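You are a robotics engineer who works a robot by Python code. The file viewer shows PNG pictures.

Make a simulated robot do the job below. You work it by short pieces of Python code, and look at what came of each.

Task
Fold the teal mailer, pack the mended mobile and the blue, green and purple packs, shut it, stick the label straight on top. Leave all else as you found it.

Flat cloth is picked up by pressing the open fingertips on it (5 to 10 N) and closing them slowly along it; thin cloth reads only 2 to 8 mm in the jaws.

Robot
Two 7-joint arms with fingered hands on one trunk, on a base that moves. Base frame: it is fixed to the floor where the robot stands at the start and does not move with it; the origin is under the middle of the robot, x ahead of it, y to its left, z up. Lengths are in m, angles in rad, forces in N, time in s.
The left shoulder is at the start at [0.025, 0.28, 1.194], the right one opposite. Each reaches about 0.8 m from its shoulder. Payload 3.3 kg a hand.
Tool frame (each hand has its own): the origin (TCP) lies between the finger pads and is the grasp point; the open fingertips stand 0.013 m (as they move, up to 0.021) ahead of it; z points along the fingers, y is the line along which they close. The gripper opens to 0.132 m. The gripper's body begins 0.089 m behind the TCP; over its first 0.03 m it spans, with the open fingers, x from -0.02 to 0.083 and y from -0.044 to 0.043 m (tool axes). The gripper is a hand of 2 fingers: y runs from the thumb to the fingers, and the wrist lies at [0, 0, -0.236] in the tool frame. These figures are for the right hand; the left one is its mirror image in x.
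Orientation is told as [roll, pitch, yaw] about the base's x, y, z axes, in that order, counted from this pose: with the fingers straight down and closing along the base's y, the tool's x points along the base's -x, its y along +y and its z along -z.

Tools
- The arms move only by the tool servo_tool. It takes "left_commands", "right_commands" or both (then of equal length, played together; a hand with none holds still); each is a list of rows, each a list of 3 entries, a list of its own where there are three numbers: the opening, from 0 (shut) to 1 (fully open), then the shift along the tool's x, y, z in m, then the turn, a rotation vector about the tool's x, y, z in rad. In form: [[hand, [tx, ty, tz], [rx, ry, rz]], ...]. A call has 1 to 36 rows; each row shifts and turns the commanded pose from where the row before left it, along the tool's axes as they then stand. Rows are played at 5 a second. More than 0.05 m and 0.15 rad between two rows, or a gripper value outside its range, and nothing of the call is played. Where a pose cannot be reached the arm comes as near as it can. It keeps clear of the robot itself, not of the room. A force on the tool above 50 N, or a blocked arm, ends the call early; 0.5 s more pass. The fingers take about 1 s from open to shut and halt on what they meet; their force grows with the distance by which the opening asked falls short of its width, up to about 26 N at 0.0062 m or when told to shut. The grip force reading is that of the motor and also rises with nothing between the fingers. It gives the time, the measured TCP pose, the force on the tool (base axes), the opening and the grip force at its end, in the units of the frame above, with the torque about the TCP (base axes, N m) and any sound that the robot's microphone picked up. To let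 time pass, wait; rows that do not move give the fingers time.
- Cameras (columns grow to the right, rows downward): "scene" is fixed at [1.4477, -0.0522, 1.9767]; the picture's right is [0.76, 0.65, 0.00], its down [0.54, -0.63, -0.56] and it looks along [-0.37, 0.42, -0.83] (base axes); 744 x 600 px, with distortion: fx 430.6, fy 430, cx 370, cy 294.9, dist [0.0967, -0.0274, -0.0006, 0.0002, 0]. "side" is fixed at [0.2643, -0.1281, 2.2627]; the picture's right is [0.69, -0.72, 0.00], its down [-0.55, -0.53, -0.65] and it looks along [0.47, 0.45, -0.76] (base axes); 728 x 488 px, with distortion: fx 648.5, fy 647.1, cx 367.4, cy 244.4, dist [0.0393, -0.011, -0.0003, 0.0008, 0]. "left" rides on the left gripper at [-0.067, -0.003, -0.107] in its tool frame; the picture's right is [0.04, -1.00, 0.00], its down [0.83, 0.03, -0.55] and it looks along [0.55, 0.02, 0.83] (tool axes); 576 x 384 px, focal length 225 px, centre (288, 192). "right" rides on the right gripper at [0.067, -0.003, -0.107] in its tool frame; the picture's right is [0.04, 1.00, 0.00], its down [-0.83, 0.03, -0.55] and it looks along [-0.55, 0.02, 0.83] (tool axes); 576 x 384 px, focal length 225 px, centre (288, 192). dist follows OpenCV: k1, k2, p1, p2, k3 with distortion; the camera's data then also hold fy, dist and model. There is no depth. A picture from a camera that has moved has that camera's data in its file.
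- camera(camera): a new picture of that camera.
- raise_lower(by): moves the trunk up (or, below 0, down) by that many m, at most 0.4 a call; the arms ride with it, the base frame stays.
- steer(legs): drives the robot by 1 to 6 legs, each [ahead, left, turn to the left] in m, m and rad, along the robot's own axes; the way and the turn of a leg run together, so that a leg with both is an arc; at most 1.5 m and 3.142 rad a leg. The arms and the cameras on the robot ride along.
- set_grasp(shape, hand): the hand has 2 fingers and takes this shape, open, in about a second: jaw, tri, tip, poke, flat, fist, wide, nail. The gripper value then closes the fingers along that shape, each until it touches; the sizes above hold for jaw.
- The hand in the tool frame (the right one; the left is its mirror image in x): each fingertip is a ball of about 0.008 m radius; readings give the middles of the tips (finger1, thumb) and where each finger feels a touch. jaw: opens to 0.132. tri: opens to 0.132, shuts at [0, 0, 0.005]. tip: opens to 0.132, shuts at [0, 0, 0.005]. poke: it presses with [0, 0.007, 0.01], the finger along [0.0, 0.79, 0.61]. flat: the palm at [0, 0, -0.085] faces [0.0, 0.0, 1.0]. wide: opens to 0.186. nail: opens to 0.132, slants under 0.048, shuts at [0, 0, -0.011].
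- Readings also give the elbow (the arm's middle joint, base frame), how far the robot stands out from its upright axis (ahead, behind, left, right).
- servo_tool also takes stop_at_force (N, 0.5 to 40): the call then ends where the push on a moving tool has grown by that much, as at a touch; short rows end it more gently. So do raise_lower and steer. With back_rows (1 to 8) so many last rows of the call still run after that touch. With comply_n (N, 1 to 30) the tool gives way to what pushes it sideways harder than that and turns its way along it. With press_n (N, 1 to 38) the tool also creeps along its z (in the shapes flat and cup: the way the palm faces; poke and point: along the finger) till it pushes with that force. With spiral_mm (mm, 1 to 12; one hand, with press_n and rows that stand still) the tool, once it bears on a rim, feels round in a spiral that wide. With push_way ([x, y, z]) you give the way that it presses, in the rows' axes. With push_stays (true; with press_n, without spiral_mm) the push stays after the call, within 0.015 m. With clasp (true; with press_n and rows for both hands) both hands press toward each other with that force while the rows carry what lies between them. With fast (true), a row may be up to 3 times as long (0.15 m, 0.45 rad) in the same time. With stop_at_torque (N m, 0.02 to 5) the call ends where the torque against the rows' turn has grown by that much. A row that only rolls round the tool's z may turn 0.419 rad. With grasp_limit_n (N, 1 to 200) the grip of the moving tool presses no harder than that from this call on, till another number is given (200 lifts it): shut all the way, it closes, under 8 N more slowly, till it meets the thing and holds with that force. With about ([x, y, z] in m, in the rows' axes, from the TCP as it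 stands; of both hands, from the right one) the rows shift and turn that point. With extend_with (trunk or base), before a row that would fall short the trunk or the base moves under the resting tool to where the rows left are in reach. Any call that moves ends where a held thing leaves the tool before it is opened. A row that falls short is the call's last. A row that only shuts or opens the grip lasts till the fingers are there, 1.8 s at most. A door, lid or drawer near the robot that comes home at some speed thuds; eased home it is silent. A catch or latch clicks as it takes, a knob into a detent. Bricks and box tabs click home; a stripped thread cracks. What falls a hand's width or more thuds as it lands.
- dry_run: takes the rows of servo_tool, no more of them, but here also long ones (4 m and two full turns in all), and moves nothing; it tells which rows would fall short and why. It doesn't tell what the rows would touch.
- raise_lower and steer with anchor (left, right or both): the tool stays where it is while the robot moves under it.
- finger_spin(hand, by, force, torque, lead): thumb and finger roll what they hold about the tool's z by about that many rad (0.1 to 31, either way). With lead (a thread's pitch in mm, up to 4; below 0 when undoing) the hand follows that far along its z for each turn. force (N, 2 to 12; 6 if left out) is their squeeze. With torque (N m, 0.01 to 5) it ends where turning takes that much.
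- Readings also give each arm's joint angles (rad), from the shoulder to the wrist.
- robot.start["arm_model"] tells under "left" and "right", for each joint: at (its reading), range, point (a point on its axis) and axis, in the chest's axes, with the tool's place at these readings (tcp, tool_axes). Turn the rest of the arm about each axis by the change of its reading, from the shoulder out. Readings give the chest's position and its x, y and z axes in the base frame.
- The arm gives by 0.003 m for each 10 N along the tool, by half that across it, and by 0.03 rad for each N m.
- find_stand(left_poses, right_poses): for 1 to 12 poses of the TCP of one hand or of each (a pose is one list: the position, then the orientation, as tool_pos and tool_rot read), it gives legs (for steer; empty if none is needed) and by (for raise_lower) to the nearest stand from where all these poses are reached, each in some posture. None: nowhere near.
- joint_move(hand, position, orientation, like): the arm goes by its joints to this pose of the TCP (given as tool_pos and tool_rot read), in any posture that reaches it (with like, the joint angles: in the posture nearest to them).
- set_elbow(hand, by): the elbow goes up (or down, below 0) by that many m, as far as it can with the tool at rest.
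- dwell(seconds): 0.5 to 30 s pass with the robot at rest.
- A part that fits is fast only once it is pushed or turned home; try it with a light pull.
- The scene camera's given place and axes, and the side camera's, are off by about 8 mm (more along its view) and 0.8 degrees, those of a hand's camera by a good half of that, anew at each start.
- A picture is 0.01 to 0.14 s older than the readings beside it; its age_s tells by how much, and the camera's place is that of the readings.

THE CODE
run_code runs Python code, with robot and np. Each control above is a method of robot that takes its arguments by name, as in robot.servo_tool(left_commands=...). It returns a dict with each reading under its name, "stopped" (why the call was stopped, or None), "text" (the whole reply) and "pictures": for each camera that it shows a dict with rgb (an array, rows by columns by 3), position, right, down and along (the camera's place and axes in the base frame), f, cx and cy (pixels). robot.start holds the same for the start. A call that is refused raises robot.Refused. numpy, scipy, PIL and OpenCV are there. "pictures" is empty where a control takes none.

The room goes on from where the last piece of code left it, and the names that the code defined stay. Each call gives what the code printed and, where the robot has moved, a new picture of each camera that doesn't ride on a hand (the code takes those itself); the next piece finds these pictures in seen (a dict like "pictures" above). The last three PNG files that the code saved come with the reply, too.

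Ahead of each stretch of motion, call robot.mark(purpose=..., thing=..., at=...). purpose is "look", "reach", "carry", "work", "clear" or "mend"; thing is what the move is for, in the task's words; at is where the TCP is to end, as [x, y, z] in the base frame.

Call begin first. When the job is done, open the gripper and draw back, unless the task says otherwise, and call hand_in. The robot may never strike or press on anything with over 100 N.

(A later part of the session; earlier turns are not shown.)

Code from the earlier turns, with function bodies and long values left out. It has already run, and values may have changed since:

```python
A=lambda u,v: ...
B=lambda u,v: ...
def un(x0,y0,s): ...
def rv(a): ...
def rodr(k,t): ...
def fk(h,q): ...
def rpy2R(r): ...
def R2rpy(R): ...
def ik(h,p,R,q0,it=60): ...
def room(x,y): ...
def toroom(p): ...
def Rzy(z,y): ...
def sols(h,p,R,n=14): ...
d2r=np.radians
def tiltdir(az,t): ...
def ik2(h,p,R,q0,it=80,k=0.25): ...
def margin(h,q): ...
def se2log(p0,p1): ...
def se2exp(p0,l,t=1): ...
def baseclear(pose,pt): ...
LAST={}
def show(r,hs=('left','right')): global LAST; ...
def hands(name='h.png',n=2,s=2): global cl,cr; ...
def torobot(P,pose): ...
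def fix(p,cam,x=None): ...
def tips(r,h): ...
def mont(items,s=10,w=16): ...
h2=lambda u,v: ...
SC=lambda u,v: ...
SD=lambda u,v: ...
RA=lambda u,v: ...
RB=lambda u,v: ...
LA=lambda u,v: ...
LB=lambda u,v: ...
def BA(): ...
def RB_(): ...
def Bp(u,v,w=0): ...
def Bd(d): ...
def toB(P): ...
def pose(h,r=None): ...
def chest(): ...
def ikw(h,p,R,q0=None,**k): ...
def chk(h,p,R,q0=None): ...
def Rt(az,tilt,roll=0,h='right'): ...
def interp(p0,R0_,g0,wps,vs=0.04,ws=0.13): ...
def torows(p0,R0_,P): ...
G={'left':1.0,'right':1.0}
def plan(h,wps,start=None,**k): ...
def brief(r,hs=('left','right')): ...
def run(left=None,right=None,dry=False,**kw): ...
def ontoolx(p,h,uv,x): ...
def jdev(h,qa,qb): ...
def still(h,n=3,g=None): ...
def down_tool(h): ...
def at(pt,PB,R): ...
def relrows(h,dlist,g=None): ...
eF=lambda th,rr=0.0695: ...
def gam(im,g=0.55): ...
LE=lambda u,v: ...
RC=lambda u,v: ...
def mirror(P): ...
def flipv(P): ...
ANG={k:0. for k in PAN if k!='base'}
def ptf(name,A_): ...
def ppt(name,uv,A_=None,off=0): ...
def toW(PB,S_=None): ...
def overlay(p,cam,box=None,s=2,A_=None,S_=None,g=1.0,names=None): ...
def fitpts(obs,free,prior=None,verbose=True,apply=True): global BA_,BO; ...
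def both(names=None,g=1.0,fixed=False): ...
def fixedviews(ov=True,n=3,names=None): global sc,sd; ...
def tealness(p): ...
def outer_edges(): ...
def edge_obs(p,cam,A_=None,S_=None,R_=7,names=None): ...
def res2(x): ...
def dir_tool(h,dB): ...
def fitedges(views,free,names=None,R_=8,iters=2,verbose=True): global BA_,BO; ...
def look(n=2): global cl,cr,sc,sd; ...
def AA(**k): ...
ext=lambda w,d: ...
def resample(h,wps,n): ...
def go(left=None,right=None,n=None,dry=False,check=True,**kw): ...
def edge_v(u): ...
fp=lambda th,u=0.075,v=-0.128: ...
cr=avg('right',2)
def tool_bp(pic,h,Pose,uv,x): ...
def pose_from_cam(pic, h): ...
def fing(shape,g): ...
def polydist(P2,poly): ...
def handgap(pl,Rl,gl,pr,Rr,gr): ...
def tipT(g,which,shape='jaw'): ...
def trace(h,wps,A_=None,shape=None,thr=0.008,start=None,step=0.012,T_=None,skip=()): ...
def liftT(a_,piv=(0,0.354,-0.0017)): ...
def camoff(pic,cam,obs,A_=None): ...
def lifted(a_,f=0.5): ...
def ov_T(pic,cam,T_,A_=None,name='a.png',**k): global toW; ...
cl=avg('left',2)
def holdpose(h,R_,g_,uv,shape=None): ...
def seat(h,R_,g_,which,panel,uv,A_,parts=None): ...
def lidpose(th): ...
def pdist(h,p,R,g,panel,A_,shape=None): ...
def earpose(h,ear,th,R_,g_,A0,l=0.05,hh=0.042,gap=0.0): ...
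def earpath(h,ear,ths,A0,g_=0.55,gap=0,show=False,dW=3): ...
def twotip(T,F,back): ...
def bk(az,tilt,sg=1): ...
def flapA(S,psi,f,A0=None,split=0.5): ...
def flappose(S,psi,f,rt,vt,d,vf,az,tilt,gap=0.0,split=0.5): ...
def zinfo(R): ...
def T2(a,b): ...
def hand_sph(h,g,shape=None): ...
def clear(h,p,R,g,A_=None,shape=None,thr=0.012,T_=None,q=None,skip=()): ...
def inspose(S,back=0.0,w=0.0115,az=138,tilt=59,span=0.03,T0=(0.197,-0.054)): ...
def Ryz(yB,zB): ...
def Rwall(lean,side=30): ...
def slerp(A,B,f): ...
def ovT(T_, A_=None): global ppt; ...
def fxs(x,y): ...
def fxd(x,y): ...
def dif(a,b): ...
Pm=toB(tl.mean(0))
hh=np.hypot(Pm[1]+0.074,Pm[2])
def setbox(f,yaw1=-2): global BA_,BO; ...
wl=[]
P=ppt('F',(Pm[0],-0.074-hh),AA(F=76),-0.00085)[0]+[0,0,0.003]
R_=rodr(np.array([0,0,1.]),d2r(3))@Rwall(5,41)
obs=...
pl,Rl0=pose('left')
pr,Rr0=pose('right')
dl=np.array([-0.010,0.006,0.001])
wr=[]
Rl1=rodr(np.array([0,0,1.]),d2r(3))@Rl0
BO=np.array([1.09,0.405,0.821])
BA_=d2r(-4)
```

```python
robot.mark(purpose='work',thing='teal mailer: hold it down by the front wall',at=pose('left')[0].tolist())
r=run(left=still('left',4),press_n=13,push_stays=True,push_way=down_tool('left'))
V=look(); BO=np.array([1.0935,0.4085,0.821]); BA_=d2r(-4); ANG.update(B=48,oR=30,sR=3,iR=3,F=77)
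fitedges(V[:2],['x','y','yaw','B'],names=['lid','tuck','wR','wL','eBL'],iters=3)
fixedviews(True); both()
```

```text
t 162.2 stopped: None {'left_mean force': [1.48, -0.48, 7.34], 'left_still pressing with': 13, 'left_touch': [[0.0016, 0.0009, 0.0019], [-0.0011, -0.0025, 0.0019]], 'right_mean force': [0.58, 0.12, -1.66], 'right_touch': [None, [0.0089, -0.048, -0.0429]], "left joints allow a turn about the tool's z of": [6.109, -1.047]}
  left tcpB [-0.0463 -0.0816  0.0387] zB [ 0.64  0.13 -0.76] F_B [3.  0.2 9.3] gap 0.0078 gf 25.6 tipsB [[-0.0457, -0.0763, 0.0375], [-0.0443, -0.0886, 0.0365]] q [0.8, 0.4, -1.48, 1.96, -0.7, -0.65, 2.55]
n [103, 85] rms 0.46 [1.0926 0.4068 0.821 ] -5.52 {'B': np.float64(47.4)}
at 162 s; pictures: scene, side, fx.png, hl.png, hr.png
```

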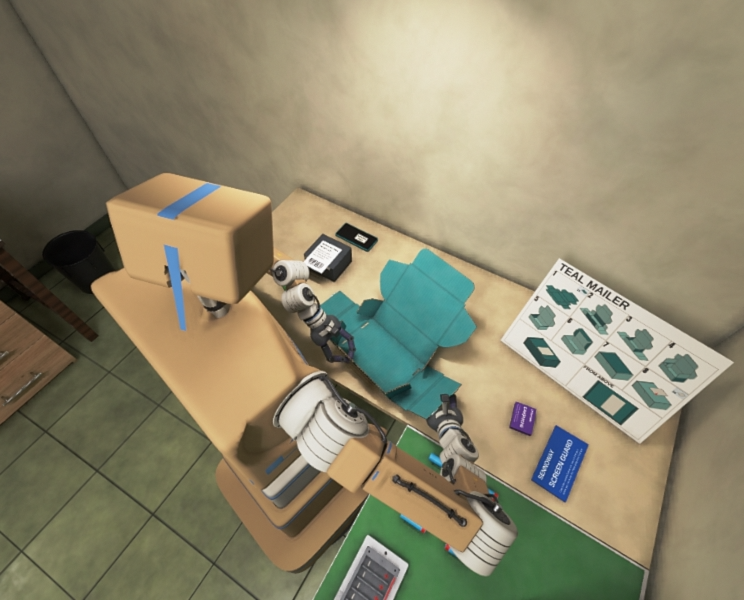

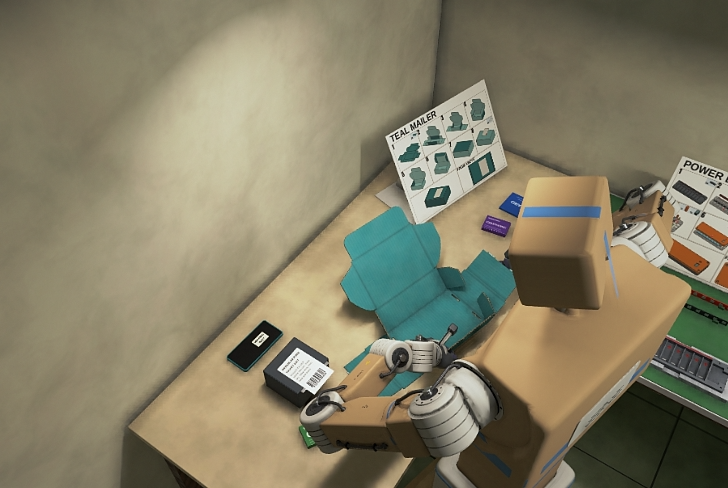

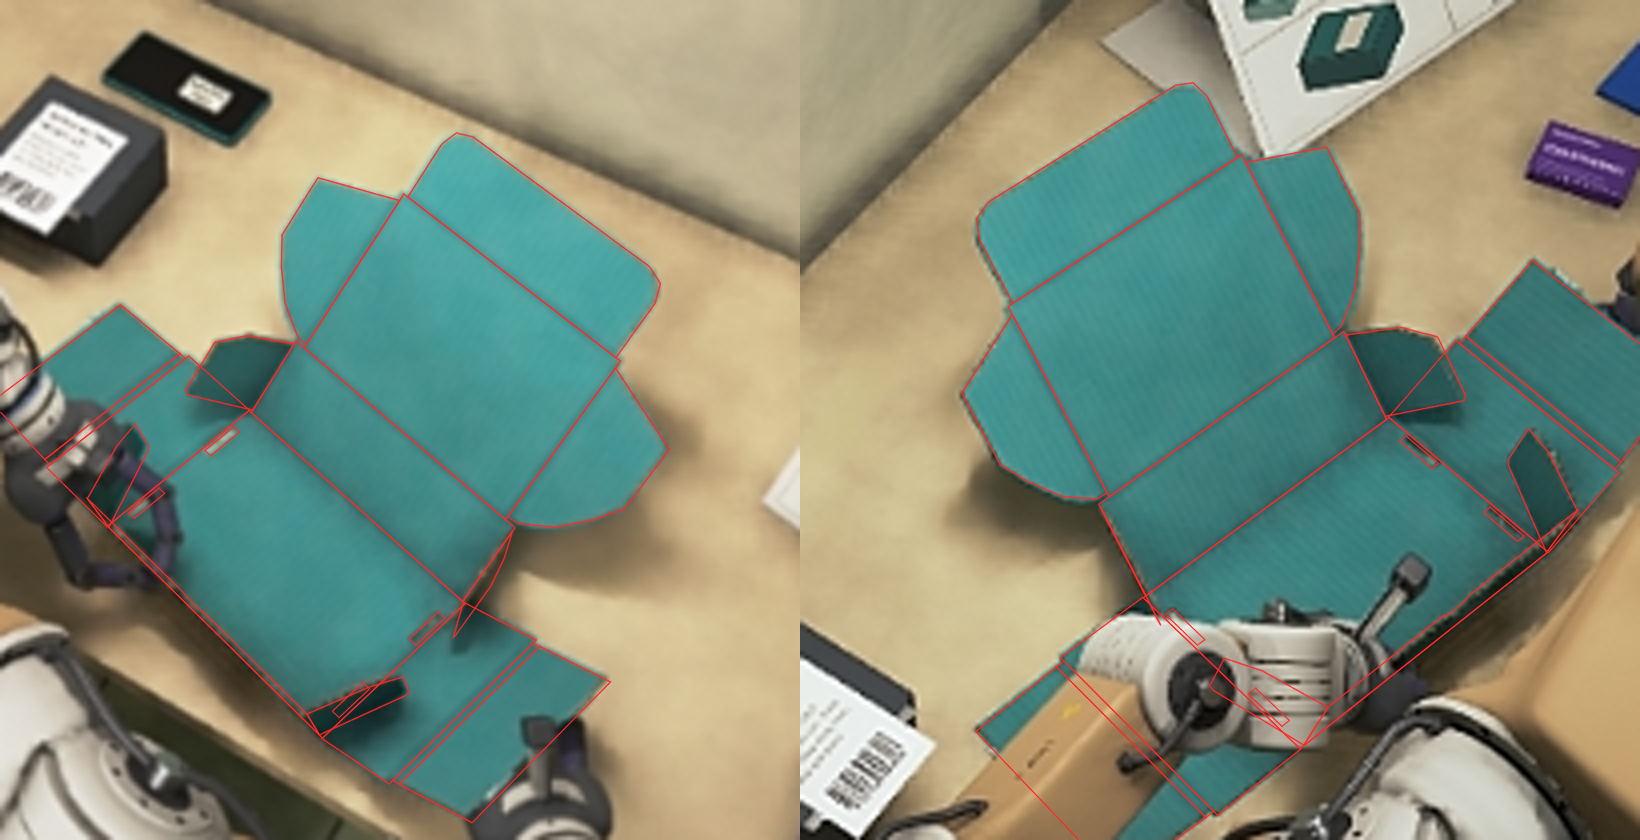

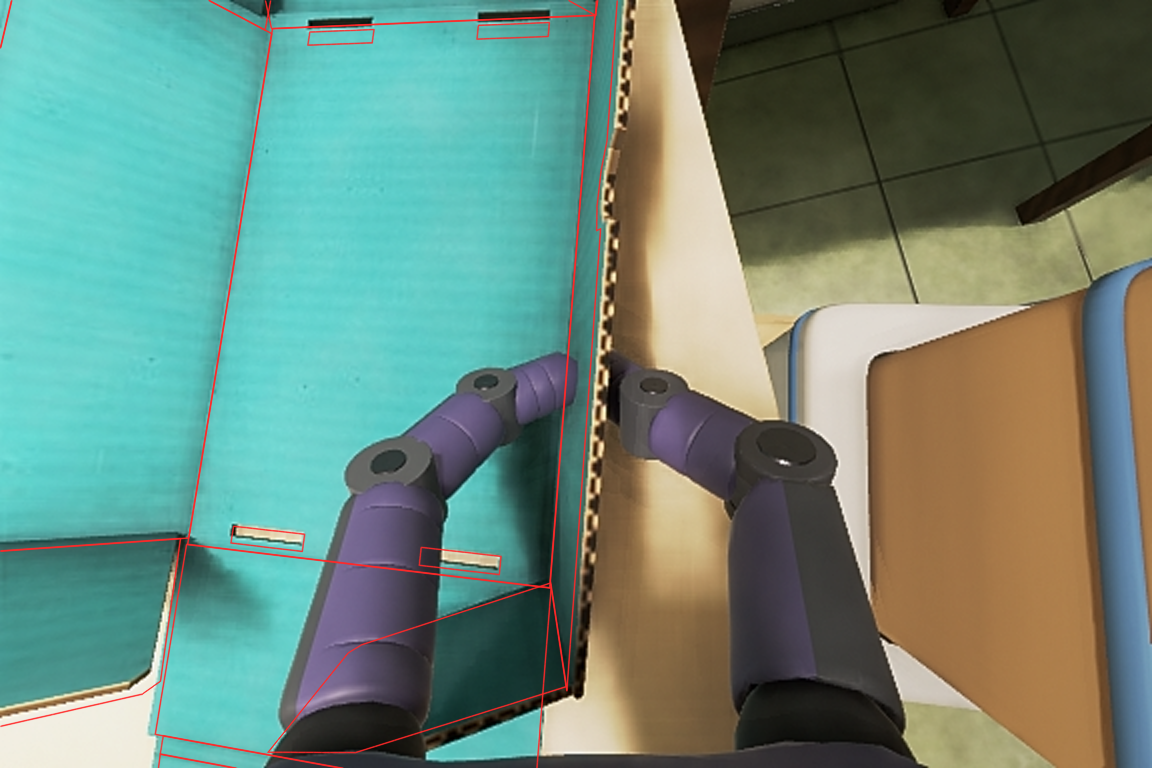

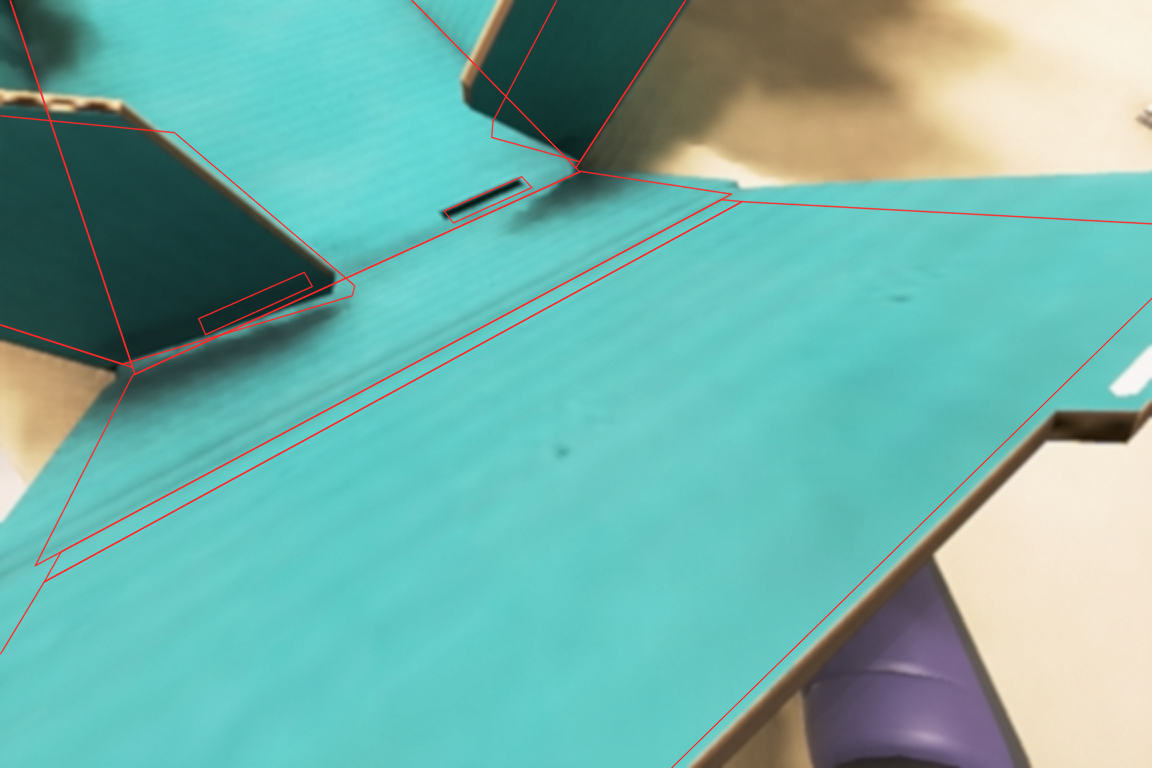

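```python
KA=[(38,0,0.068,-0.020,0.022,0.022,140,63,0.002),(52,0,0.062,-0.036,0.030,0.016,137,66,0.003),(70,0,0.057,-0.038,0.035,0.014,138,66,0.003),(89,2,0.055,-0.032,0.040,0.012,145,66,0.001)]
q=np.array(LAST['right_joint angles']); wr=[]
for k in KA:
    w=flappose('R',*k); wr.append(w); q,e=ikw('right',w[0],w[1],q,it=60)
    print(k[:2],toB(w[0]).round(3),zinfo(w[1]),'g %.2f m %.2f'%(w[2],margin('right',q)),clear('right',*w,flapA('R',k[0],k[1],AA(eFR=89,eBR=89)),thr=0.006,q=q))
robot.mark(purpose='work',thing='teal mailer: right side wall',at=wr[-1][0].tolist())
r=go(right=wr,n=14)
print(r['left_force'])
V=look(); ANG.update(oR=88,sR=1,iR=1,eFR=89,eBR=89); fixedviews(True); both()
```

```text
(38, 0) [ 0.191 -0.002  0.045] az 137 tilt 63 g 0.27 m 0.66 {'ttip-oR': 0, 't0-oR': 0, 't1-oR': 2, 'ttip-sR': 0, 't0-sR': 0, 't1-sR': 0, 'ftip-iR': 2, 'f0-iR': 2, 'f1-iR': 2, 'f2-iR': 3, 'ttip-iR': 4, 't0-iR': 1, 't1-iR': 0, 't2-iR': 0, 'palm-iR': 4}
(52, 0) [ 0.179 -0.013  0.061] az 135 tilt 66 g 0.40 m 0.57 {'ttip-oR': 0, 't0-oR': 2, 't1-oR': 4, 'ttip-sR': 3, 't0-sR': 3, 't1-sR': 4, 'ftip-iR': 3, 'f0-iR': 5, 't0-iR': 6, 't1-iR': 5}
(70, 0) [ 0.158 -0.015  0.077] az 135 tilt 68 g 0.45 m 0.49 {'ttip-oR': 0, 't0-oR': 3, 'ftip-iR': 3}
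(89, 2) [ 0.13  -0.013  0.088] az 143 tilt 67 g 0.45 m 0.49 {'ttip-eFR': 2, 'ttip-oR': 0, 't0-oR': 5, 'ftip-iR': 1, 'f0-iR': 6}
t 165.6 stopped: None {'left_still pressing with': 13, 'left_touch': [[0.0008, 0.0009, 0.0031], [-0.0011, -0.0036, 0.0024]], 'right_touch': [None, [0.0044, -0.042, 0.0144]], "right joints allow a turn about the tool's z of": [1.745, -4.363]}
  right tcpB [ 0.1291 -0.015   0.0871] zB [-0.75  0.54 -0.38] F_B [ 3.1 -0.9 -0.3] gap 0.0581 gf 0.0 tipsB [[0.1256, 0.0092, 0.1156], [0.1252, -0.0344, 0.054]] q [0.73, 1.27, -1.85, 2.03, 0.41, 0.13, 1.3]
[0.3, -1.6, 12.6]
at 166 s; pictures: scene, side, fx.png, hl.png, hr.png
```

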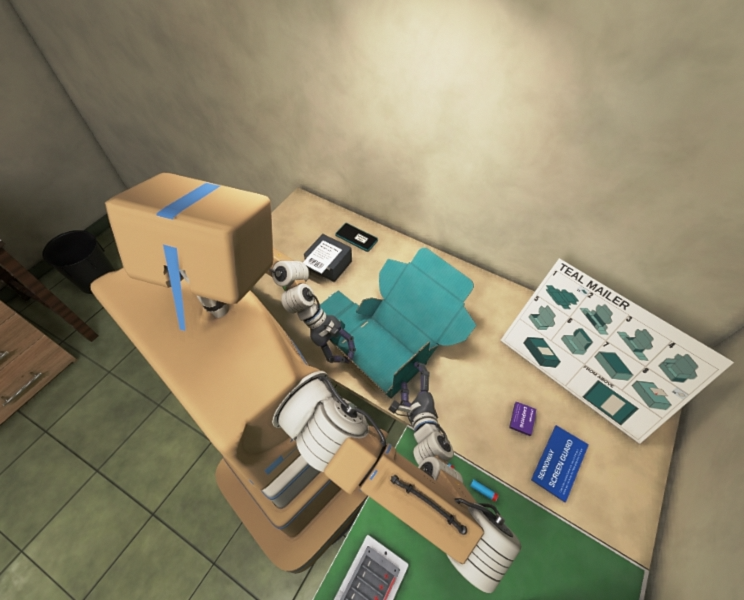

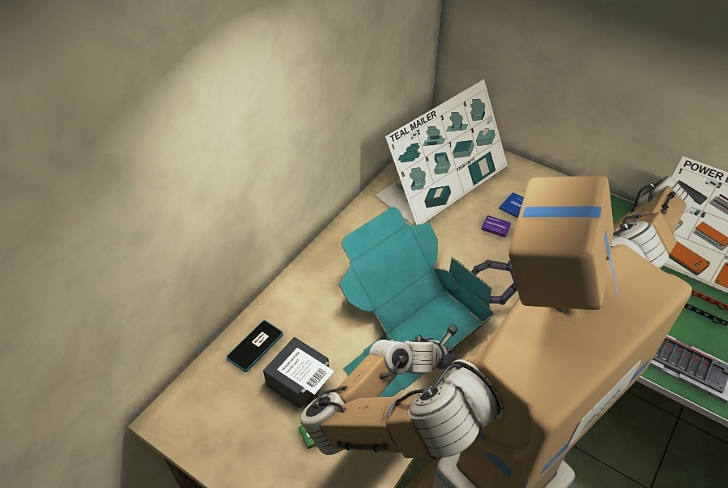

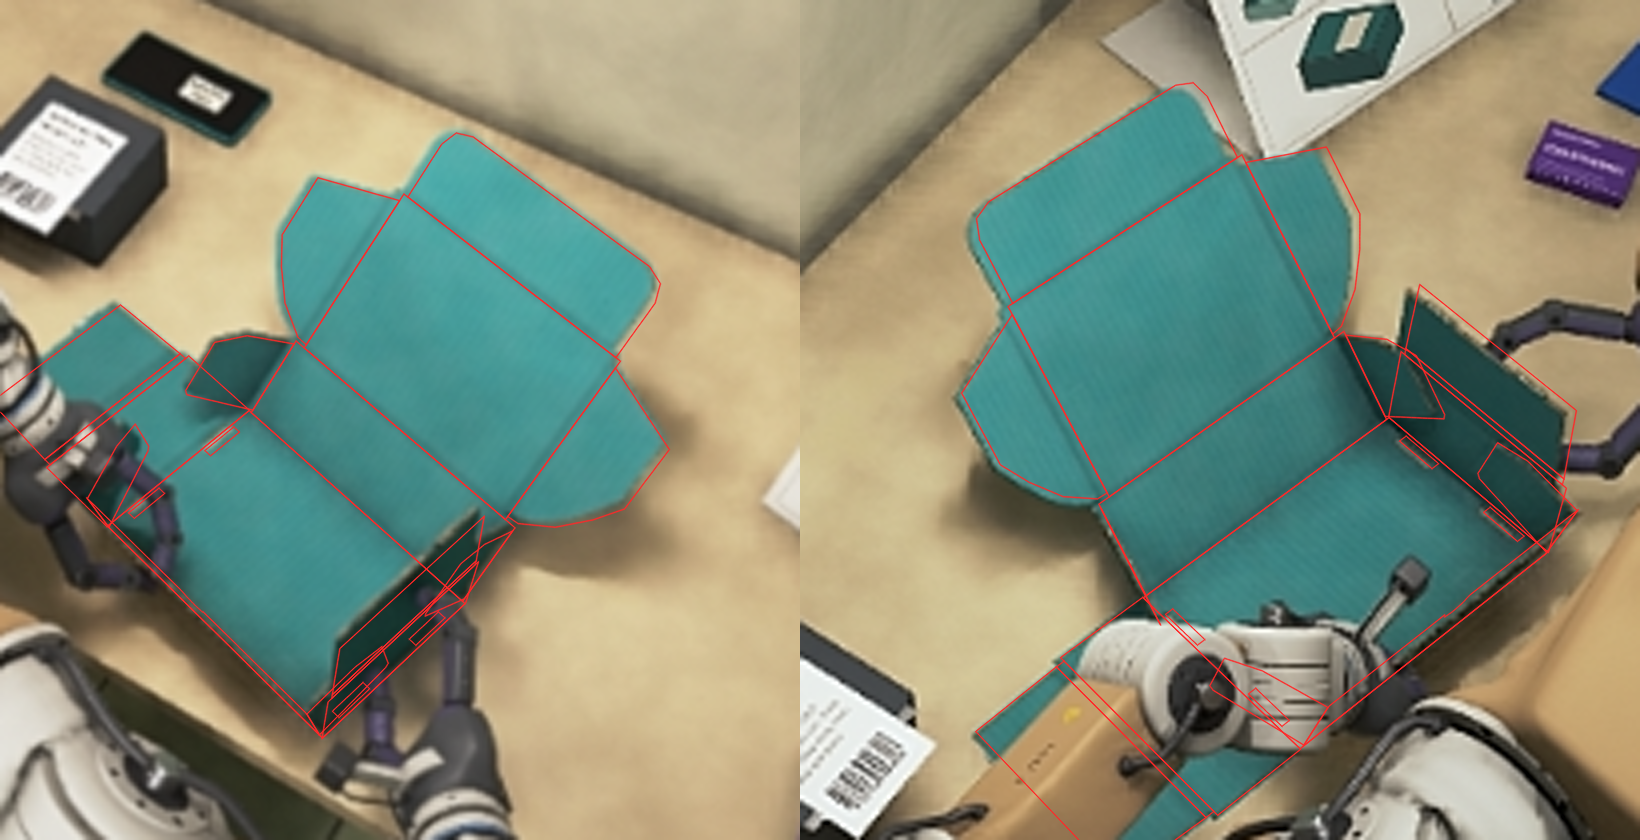

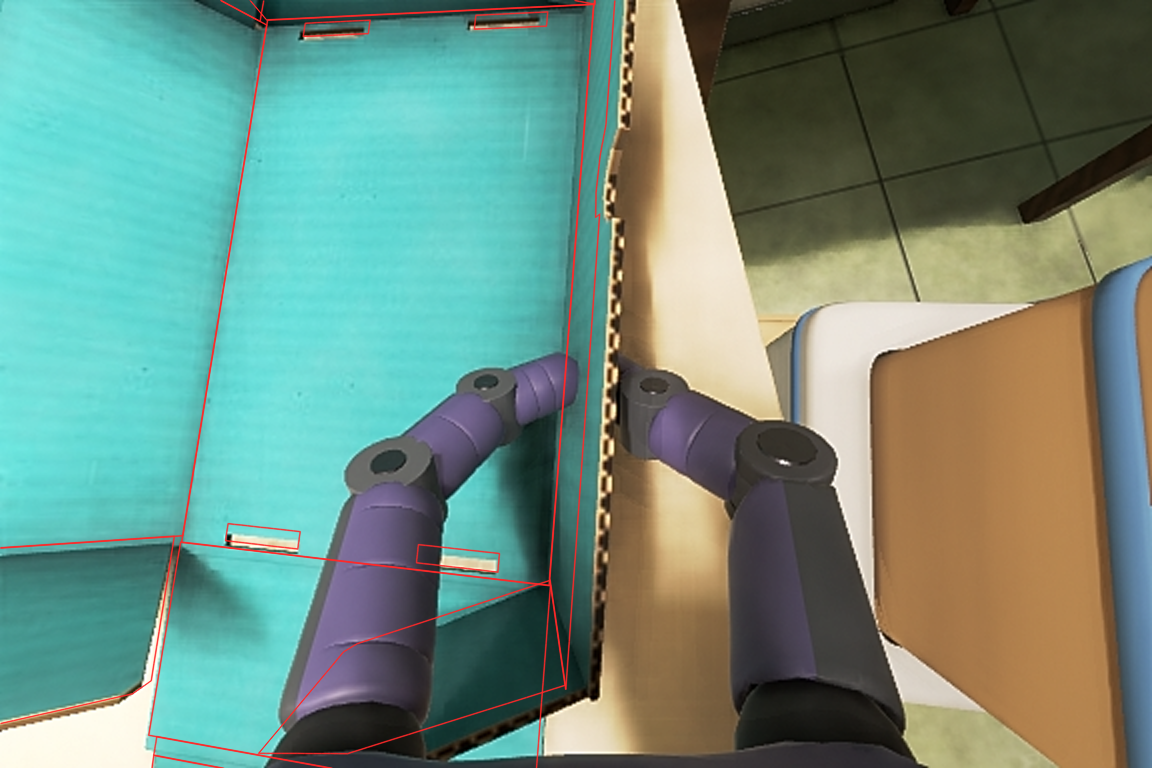

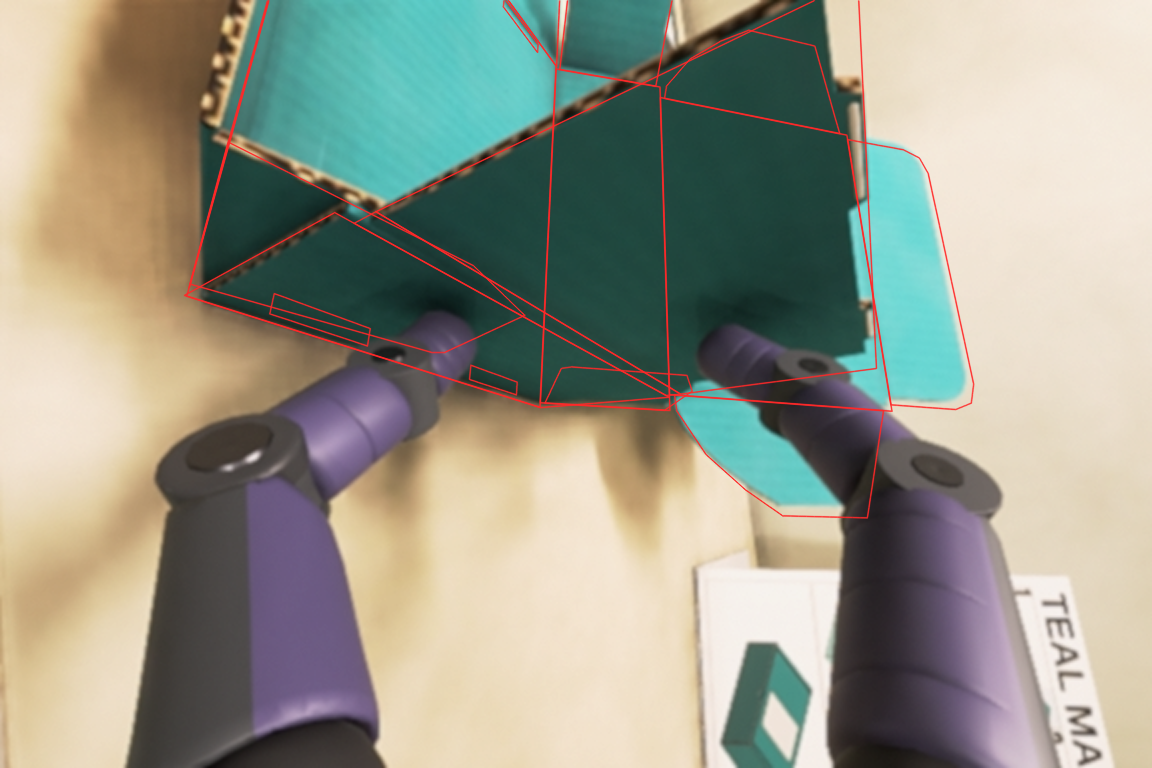

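```python
BO=BO+Bd((-0.002,0,0))
LABP=np.array([(0.710,0.466),(0.786,0.478),(0.768,0.590),(0.693,0.578)])
_cl2=clear
def clear(h,p,R,g,A_=None,shape=None,thr=0.012,T_=None,q=None,skip=()):
    out=_cl2(h,p,R,g,A_,shape,thr,T_,q,skip); nm,C,rad=hand_sph(h,g,shape); W_=p+C@R.T
    d=np.hypot(polydist(W_[:,:2],LABP),np.maximum(W_[:,2]-0.897,0))-rad
    if d.min()<max(thr,0.025): out[nm[d.argmin()]+'-label']=round(float(d.min())*1000)
    return out
def edgept(ear,l,A_,gap=0.0,rad=0.0105):
    hh=np.interp(l,[0,0.045,0.069],[0.068,0.0645,0.052]); su=-1 if ear[-1]=='L' else 1; sv=-1 if ear[1]=='F' else 1
    return ppt(ear,(su*(0.112+l),sv*(0.074+hh+rad+gap)),A_,-0.00085)[0]
def fingy(g,dep):
    F_=fing('jaw',g); return np.interp(dep,0.005-F_[:,1],F_[:,0])
def n2pose(Qb,Qf,az,tilt,dep=0.024):
    zB=-bk(az,tilt); y=Qb-Qf; dz=y@zB; y=y-dz*zB; s=np.linalg.norm(y); y/=s
    db,df=dep-dz/2,dep+dz/2
    gs=np.linspace(0,1,101); sp=np.array([fingy(g,db)+fingy(g,df) for g in gs]); g=float(np.interp(s,sp,gs))
    c=Qb-y*fingy(g,db)+zB*db; R=RB_()@np.c_[np.cross(y,zB),y,zB]
    return Bp(*(c-zB*0.005)),R,g
def n2(B,F,lb,lf,gb=0,gf=0,th=68,az=12,tilt=81):
    A_=AA(B=B,F=F,eBL=th,eFL=th+2); return n2pose(edgept('eBL',lb,A_,gb),edgept('eFL',lf,A_,gf),az,tilt),A_
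q=np.array(LAST['left_joint angles'])
for k in [(47,73,0.034,0.06,0.008,0.016),(47,73,0.034,0.06,0,0.012),(60,73,0.034,0.05,0,0.006),(72,73,0.035,0.036,0,0),(81,81,0.039,0.039,0,0,73),(90,90,0.043,0.043,0,0,78)]:
    w,A_=n2(*k); q,e=ikw('left',w[0],w[1],q,it=80)
    print(k,toB(w[0]).round(3),'g %.2f m %.2f e %.1f'%(w[2],margin('left',q),e*1000),q.round(2),clear('left',*w,A_,thr=0.012,q=q))
```

```text
(47, 73, 0.034, 0.06, 0.008, 0.016) [-0.111  0.036  0.086] g 1.00 m 0.79 e 0.0 [ 0.6   0.6  -1.22  1.42 -0.3   0.51  2.22] {'ftip-eBL': 9, 'f0-eBL': 8, 'f1-eBL': 9, 'wrist-printer': 3, 'wrist-label': 7}
(47, 73, 0.034, 0.06, 0, 0.012) [-0.111  0.031  0.082] g 1.00 m 0.82 e 0.0 [ 0.56  0.59 -1.16  1.42 -0.35  0.5   2.19] {'t1-eFL': 9, 't2-eFL': 12, 'ftip-eBL': 2, 'f0-eBL': 0, 'f1-eBL': 3, 'wrist-printer': 3, 'wrist-label': 7}
(60, 73, 0.034, 0.05, 0, 0.006) [-0.108  0.015  0.082] g 0.99 m 0.88 e 0.0 [ 0.51  0.61 -1.14  1.48 -0.34  0.46  2.12] {'t1-eFL': 3, 't2-eFL': 9, 'ftip-eBL': 2, 'f0-eBL': 1, 'f1-eBL': 3, 'wrist-label': 20}
(72, 73, 0.035, 0.036, 0, 0) [-0.107  0.002  0.079] g 0.93 m 0.94 e 0.0 [ 0.48  0.62 -1.14  1.52 -0.33  0.44  2.06] {'t1-eFL': 0, 't2-eFL': 7, 'ftip-eBL': 2, 'f0-eBL': 1, 'f1-eBL': 2}
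(81, 81, 0.039, 0.039, 0, 0, 73) [-0.105  0.005  0.077] g 0.56 m 0.95 e 0.0 [ 0.48  0.61 -1.13  1.5  -0.34  0.45  2.05] {'t0-eFL': 11, 't1-eFL': 0, 't2-eFL': 11, 'ftip-eBL': 5, 'f0-eBL': 1, 'f1-eBL': 2}
(90, 90, 0.043, 0.043, 0, 0, 78) [-0.103  0.007  0.072] g 0.16 m 0.96 e 0.0 [ 0.48  0.59 -1.13  1.47 -0.35  0.46  2.04] {'t0-eFL': 10, 't1-eFL': 0, 't2-eFL': 9, 'ftip-eBL': 12, 'f0-eBL': 2, 'f1-eBL': 0, 'wrist-label': 24}
at 166 s; pictures: none, as the robot has not moved
```

```python
we=[flappose('R',72,0,0.056,-0.030,0.035,0.018,140,66,0.003),flappose('R',57,0,0.058,-0.028,0.032,0.022,138,66,0.004)]
robot.mark(purpose='work',thing='teal mailer: right side wall',at=we[-1][0].tolist())
r=go(right=we,n=5)
robot.mark(purpose='clear',thing='teal mailer: front wall',at=pose('left')[0].tolist())
r=run(left=[[0.3,(pose('left')[1].T@np.array([0,0,0.004])).tolist(),[0,0,0]],[0.3,[0,0,0],[0,0,0]]])
V=look(); ANG.update(oR=57,sR=0,iR=0,eFR=80,eBR=74,F=73); fixedviews(True); both()
```

```text
t 167.4 stopped: None {'left_still pressing with': 13, 'left_touch': [[0.001, 0.0011, 0.0027], [-0.0008, -0.0032, 0.0013]], 'right_touch': [None, [0.0068, -0.0384, 0.0091]], "right joints allow a turn about the tool's z of": [1.222, -4.712]}
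  right tcpB [ 0.1749 -0.0068  0.066 ] zB [-0.63  0.69 -0.35] F_B [ 0.3  0.1 -0.1] gap 0.0549 gf 0.1 tipsB [[0.1874, 0.0217, 0.0854], [0.1553, -0.028, 0.0436]] q [0.53, 1.25, -1.82, 1.94, 0.67, 0.11, 1.74]
t 168.3 stopped: None {"left joints allow a turn about the tool's z of": [6.109, -1.047]}
  left tcpB [-0.046  -0.0853  0.0348] zB [ 0.64  0.14 -0.76] F_B [-0.5  0.3  0.5] gap 0.0345 gf 0.0 tipsB [[-0.0459, -0.0628, 0.0344], [-0.0409, -0.1097, 0.0294]] q [0.79, 0.4, -1.48, 1.95, -0.7, -0.65, 2.54]
at 168 s; pictures: scene, side, fx.png, hl.png, hr.png
```

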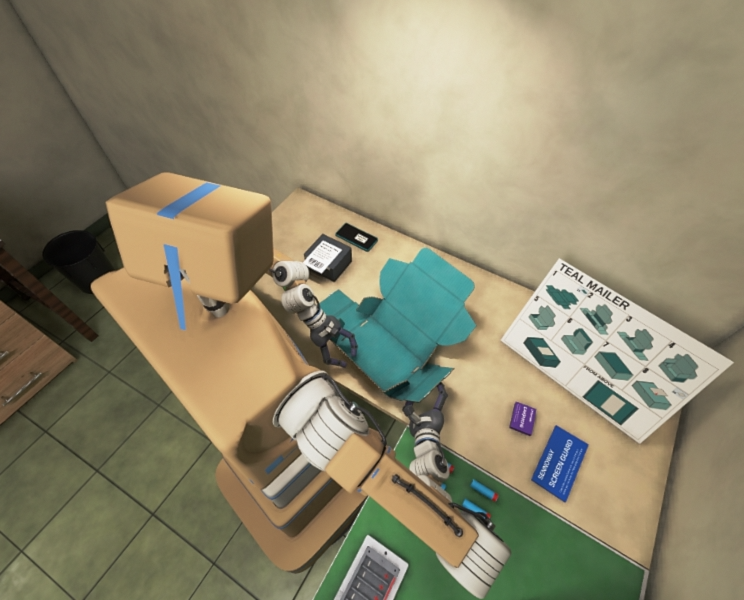

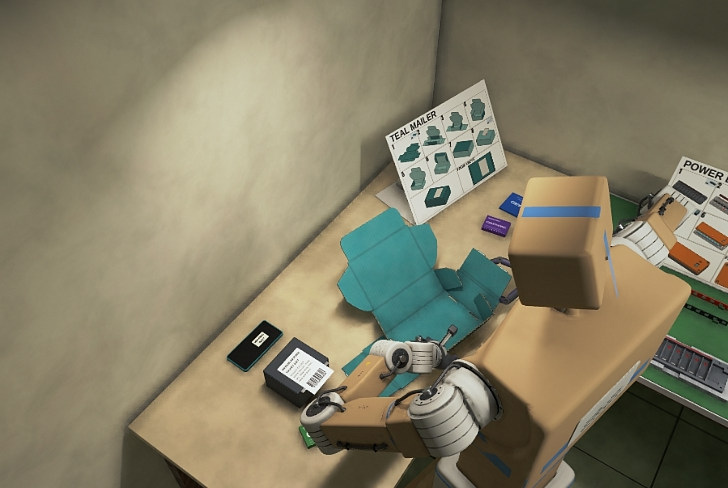

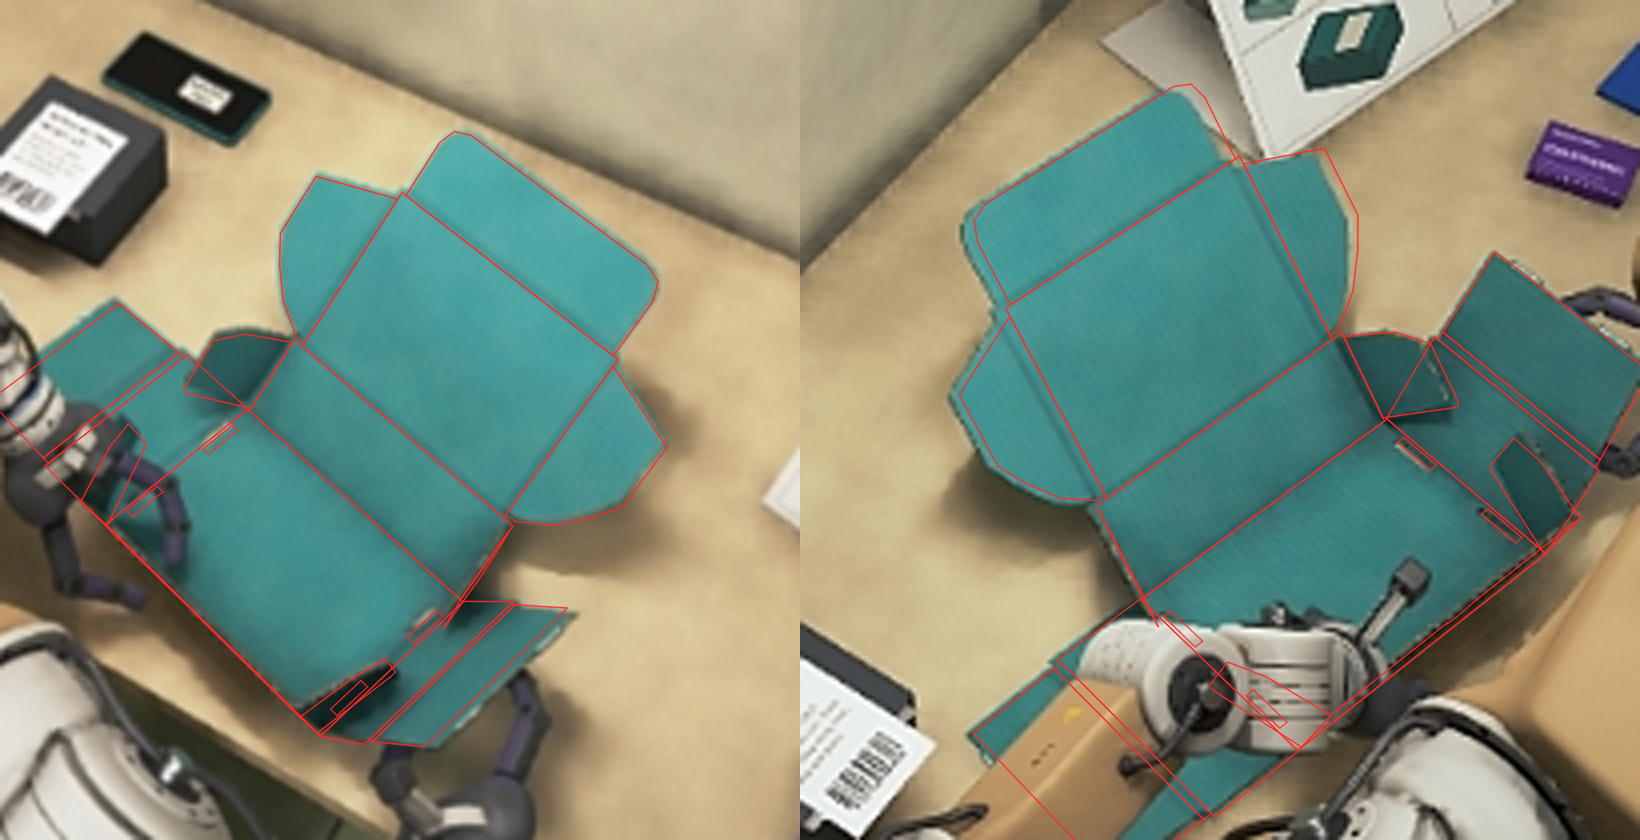

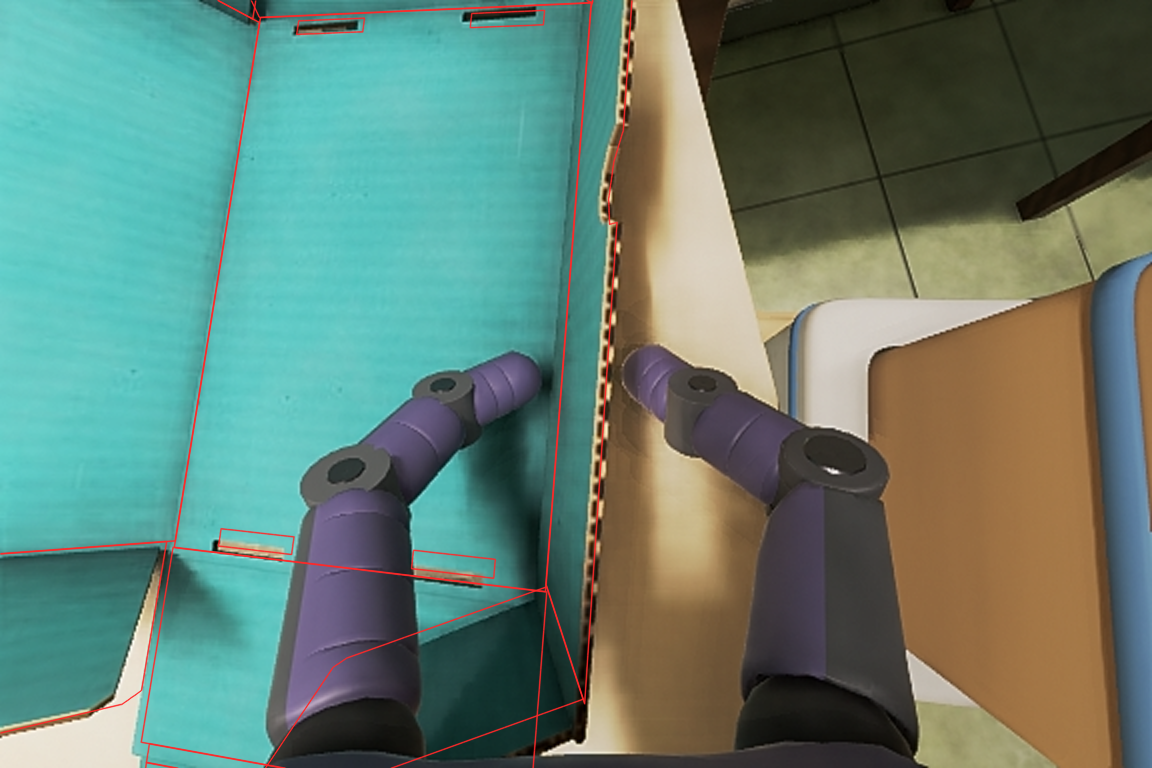

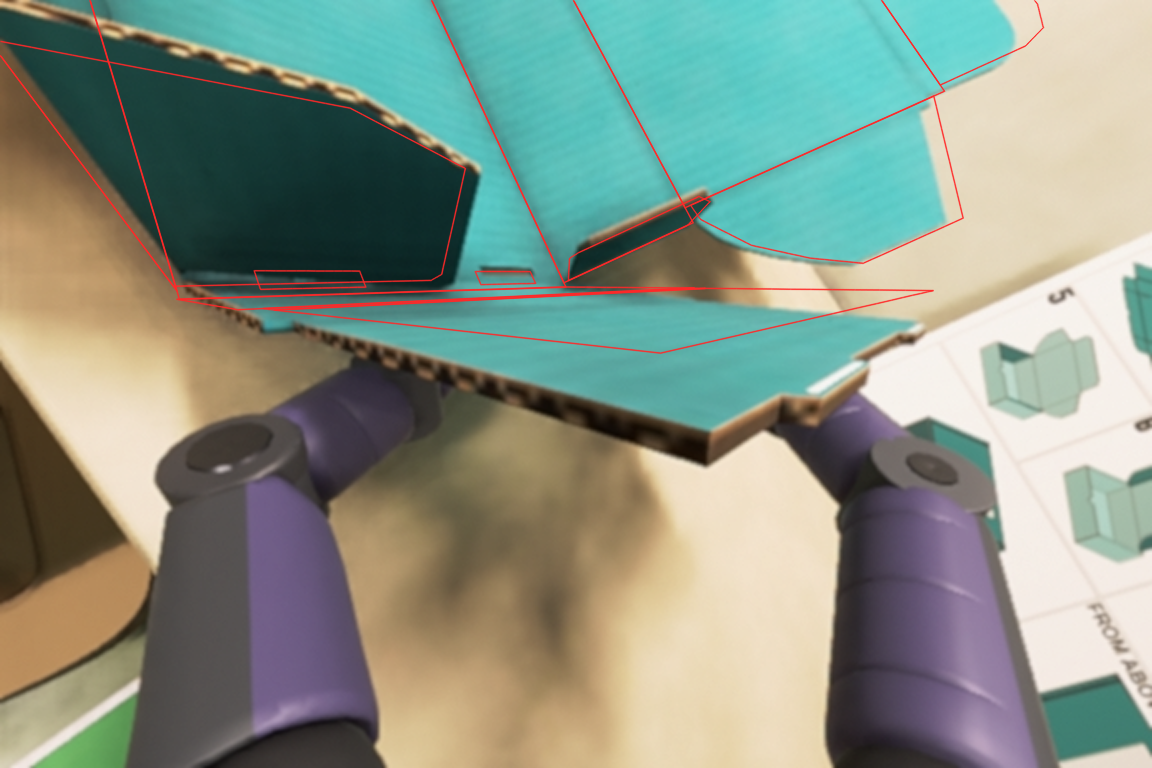

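```python
fitedges(V[:2],['x','y','yaw','B'],names=['lid','tuck','wR','wL','eBL'],iters=3)
s0,A0=n2(ANG['B'],73,0.034,0.06,0.012,0.018,az=10,tilt=74)
p0,R0_=pose('left')
wl=[(p0+Bd((-0.012,-0.009,0.036)),slerp(R0_,s0[1],0.05),0.32),(Bp(-0.072,-0.085,0.104),slerp(R0_,s0[1],0.3),0.5),(Bp(-0.098,-0.02,0.118),slerp(R0_,s0[1],0.75),0.9),(s0[0]+Bd((0,-0.004,0.016)),s0[1],1),s0]
trace('left',wl,thr=0.014); print(clear('left',*s0,thr=0.02))
robot.mark(purpose='reach',thing='teal mailer: left ears, to hold the walls upright',at=s0[0].tolist())
r=go(left=wl,n=12)
V=look(); fixedviews(True); both()
```

```text
n [104, 87] rms 0.43 [1.0861 0.4079 0.821 ] -5.64 {'B': np.float64(44.6)}
left n 22 margin 0.35 err 0.0 {'ftip-eBL': (13, 21), 'f0-eBL': (12, 21), 'f1-eBL': (12, 21), 'wrist-label': (22, 21)}
{'t1-eFL': 17, 'ftip-eBL': 13, 'f0-eBL': 12, 'f1-eBL': 12, 'ftip-wL': 16, 'f0-wL': 19, 'wrist-printer': 18, 'wrist-label': 22}
t 171.1 stopped: None {"left joints allow a turn about the tool's z of": [5.934, -1.396]}
  left tcpB [-0.1146  0.045   0.0876] zB [ 0.95  0.17 -0.28] F_B [-0.6  0.3  0.1] gap 0.1314 gf 0.0 tipsB [[-0.1236, 0.1189, 0.0849], [-0.0976, -0.0284, 0.0877]] q [0.7, 0.64, -1.25, 1.49, -0.4, 0.4, 2.24]
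at 171 s; pictures: scene, side, fx.png, hl.png, hr.png
```

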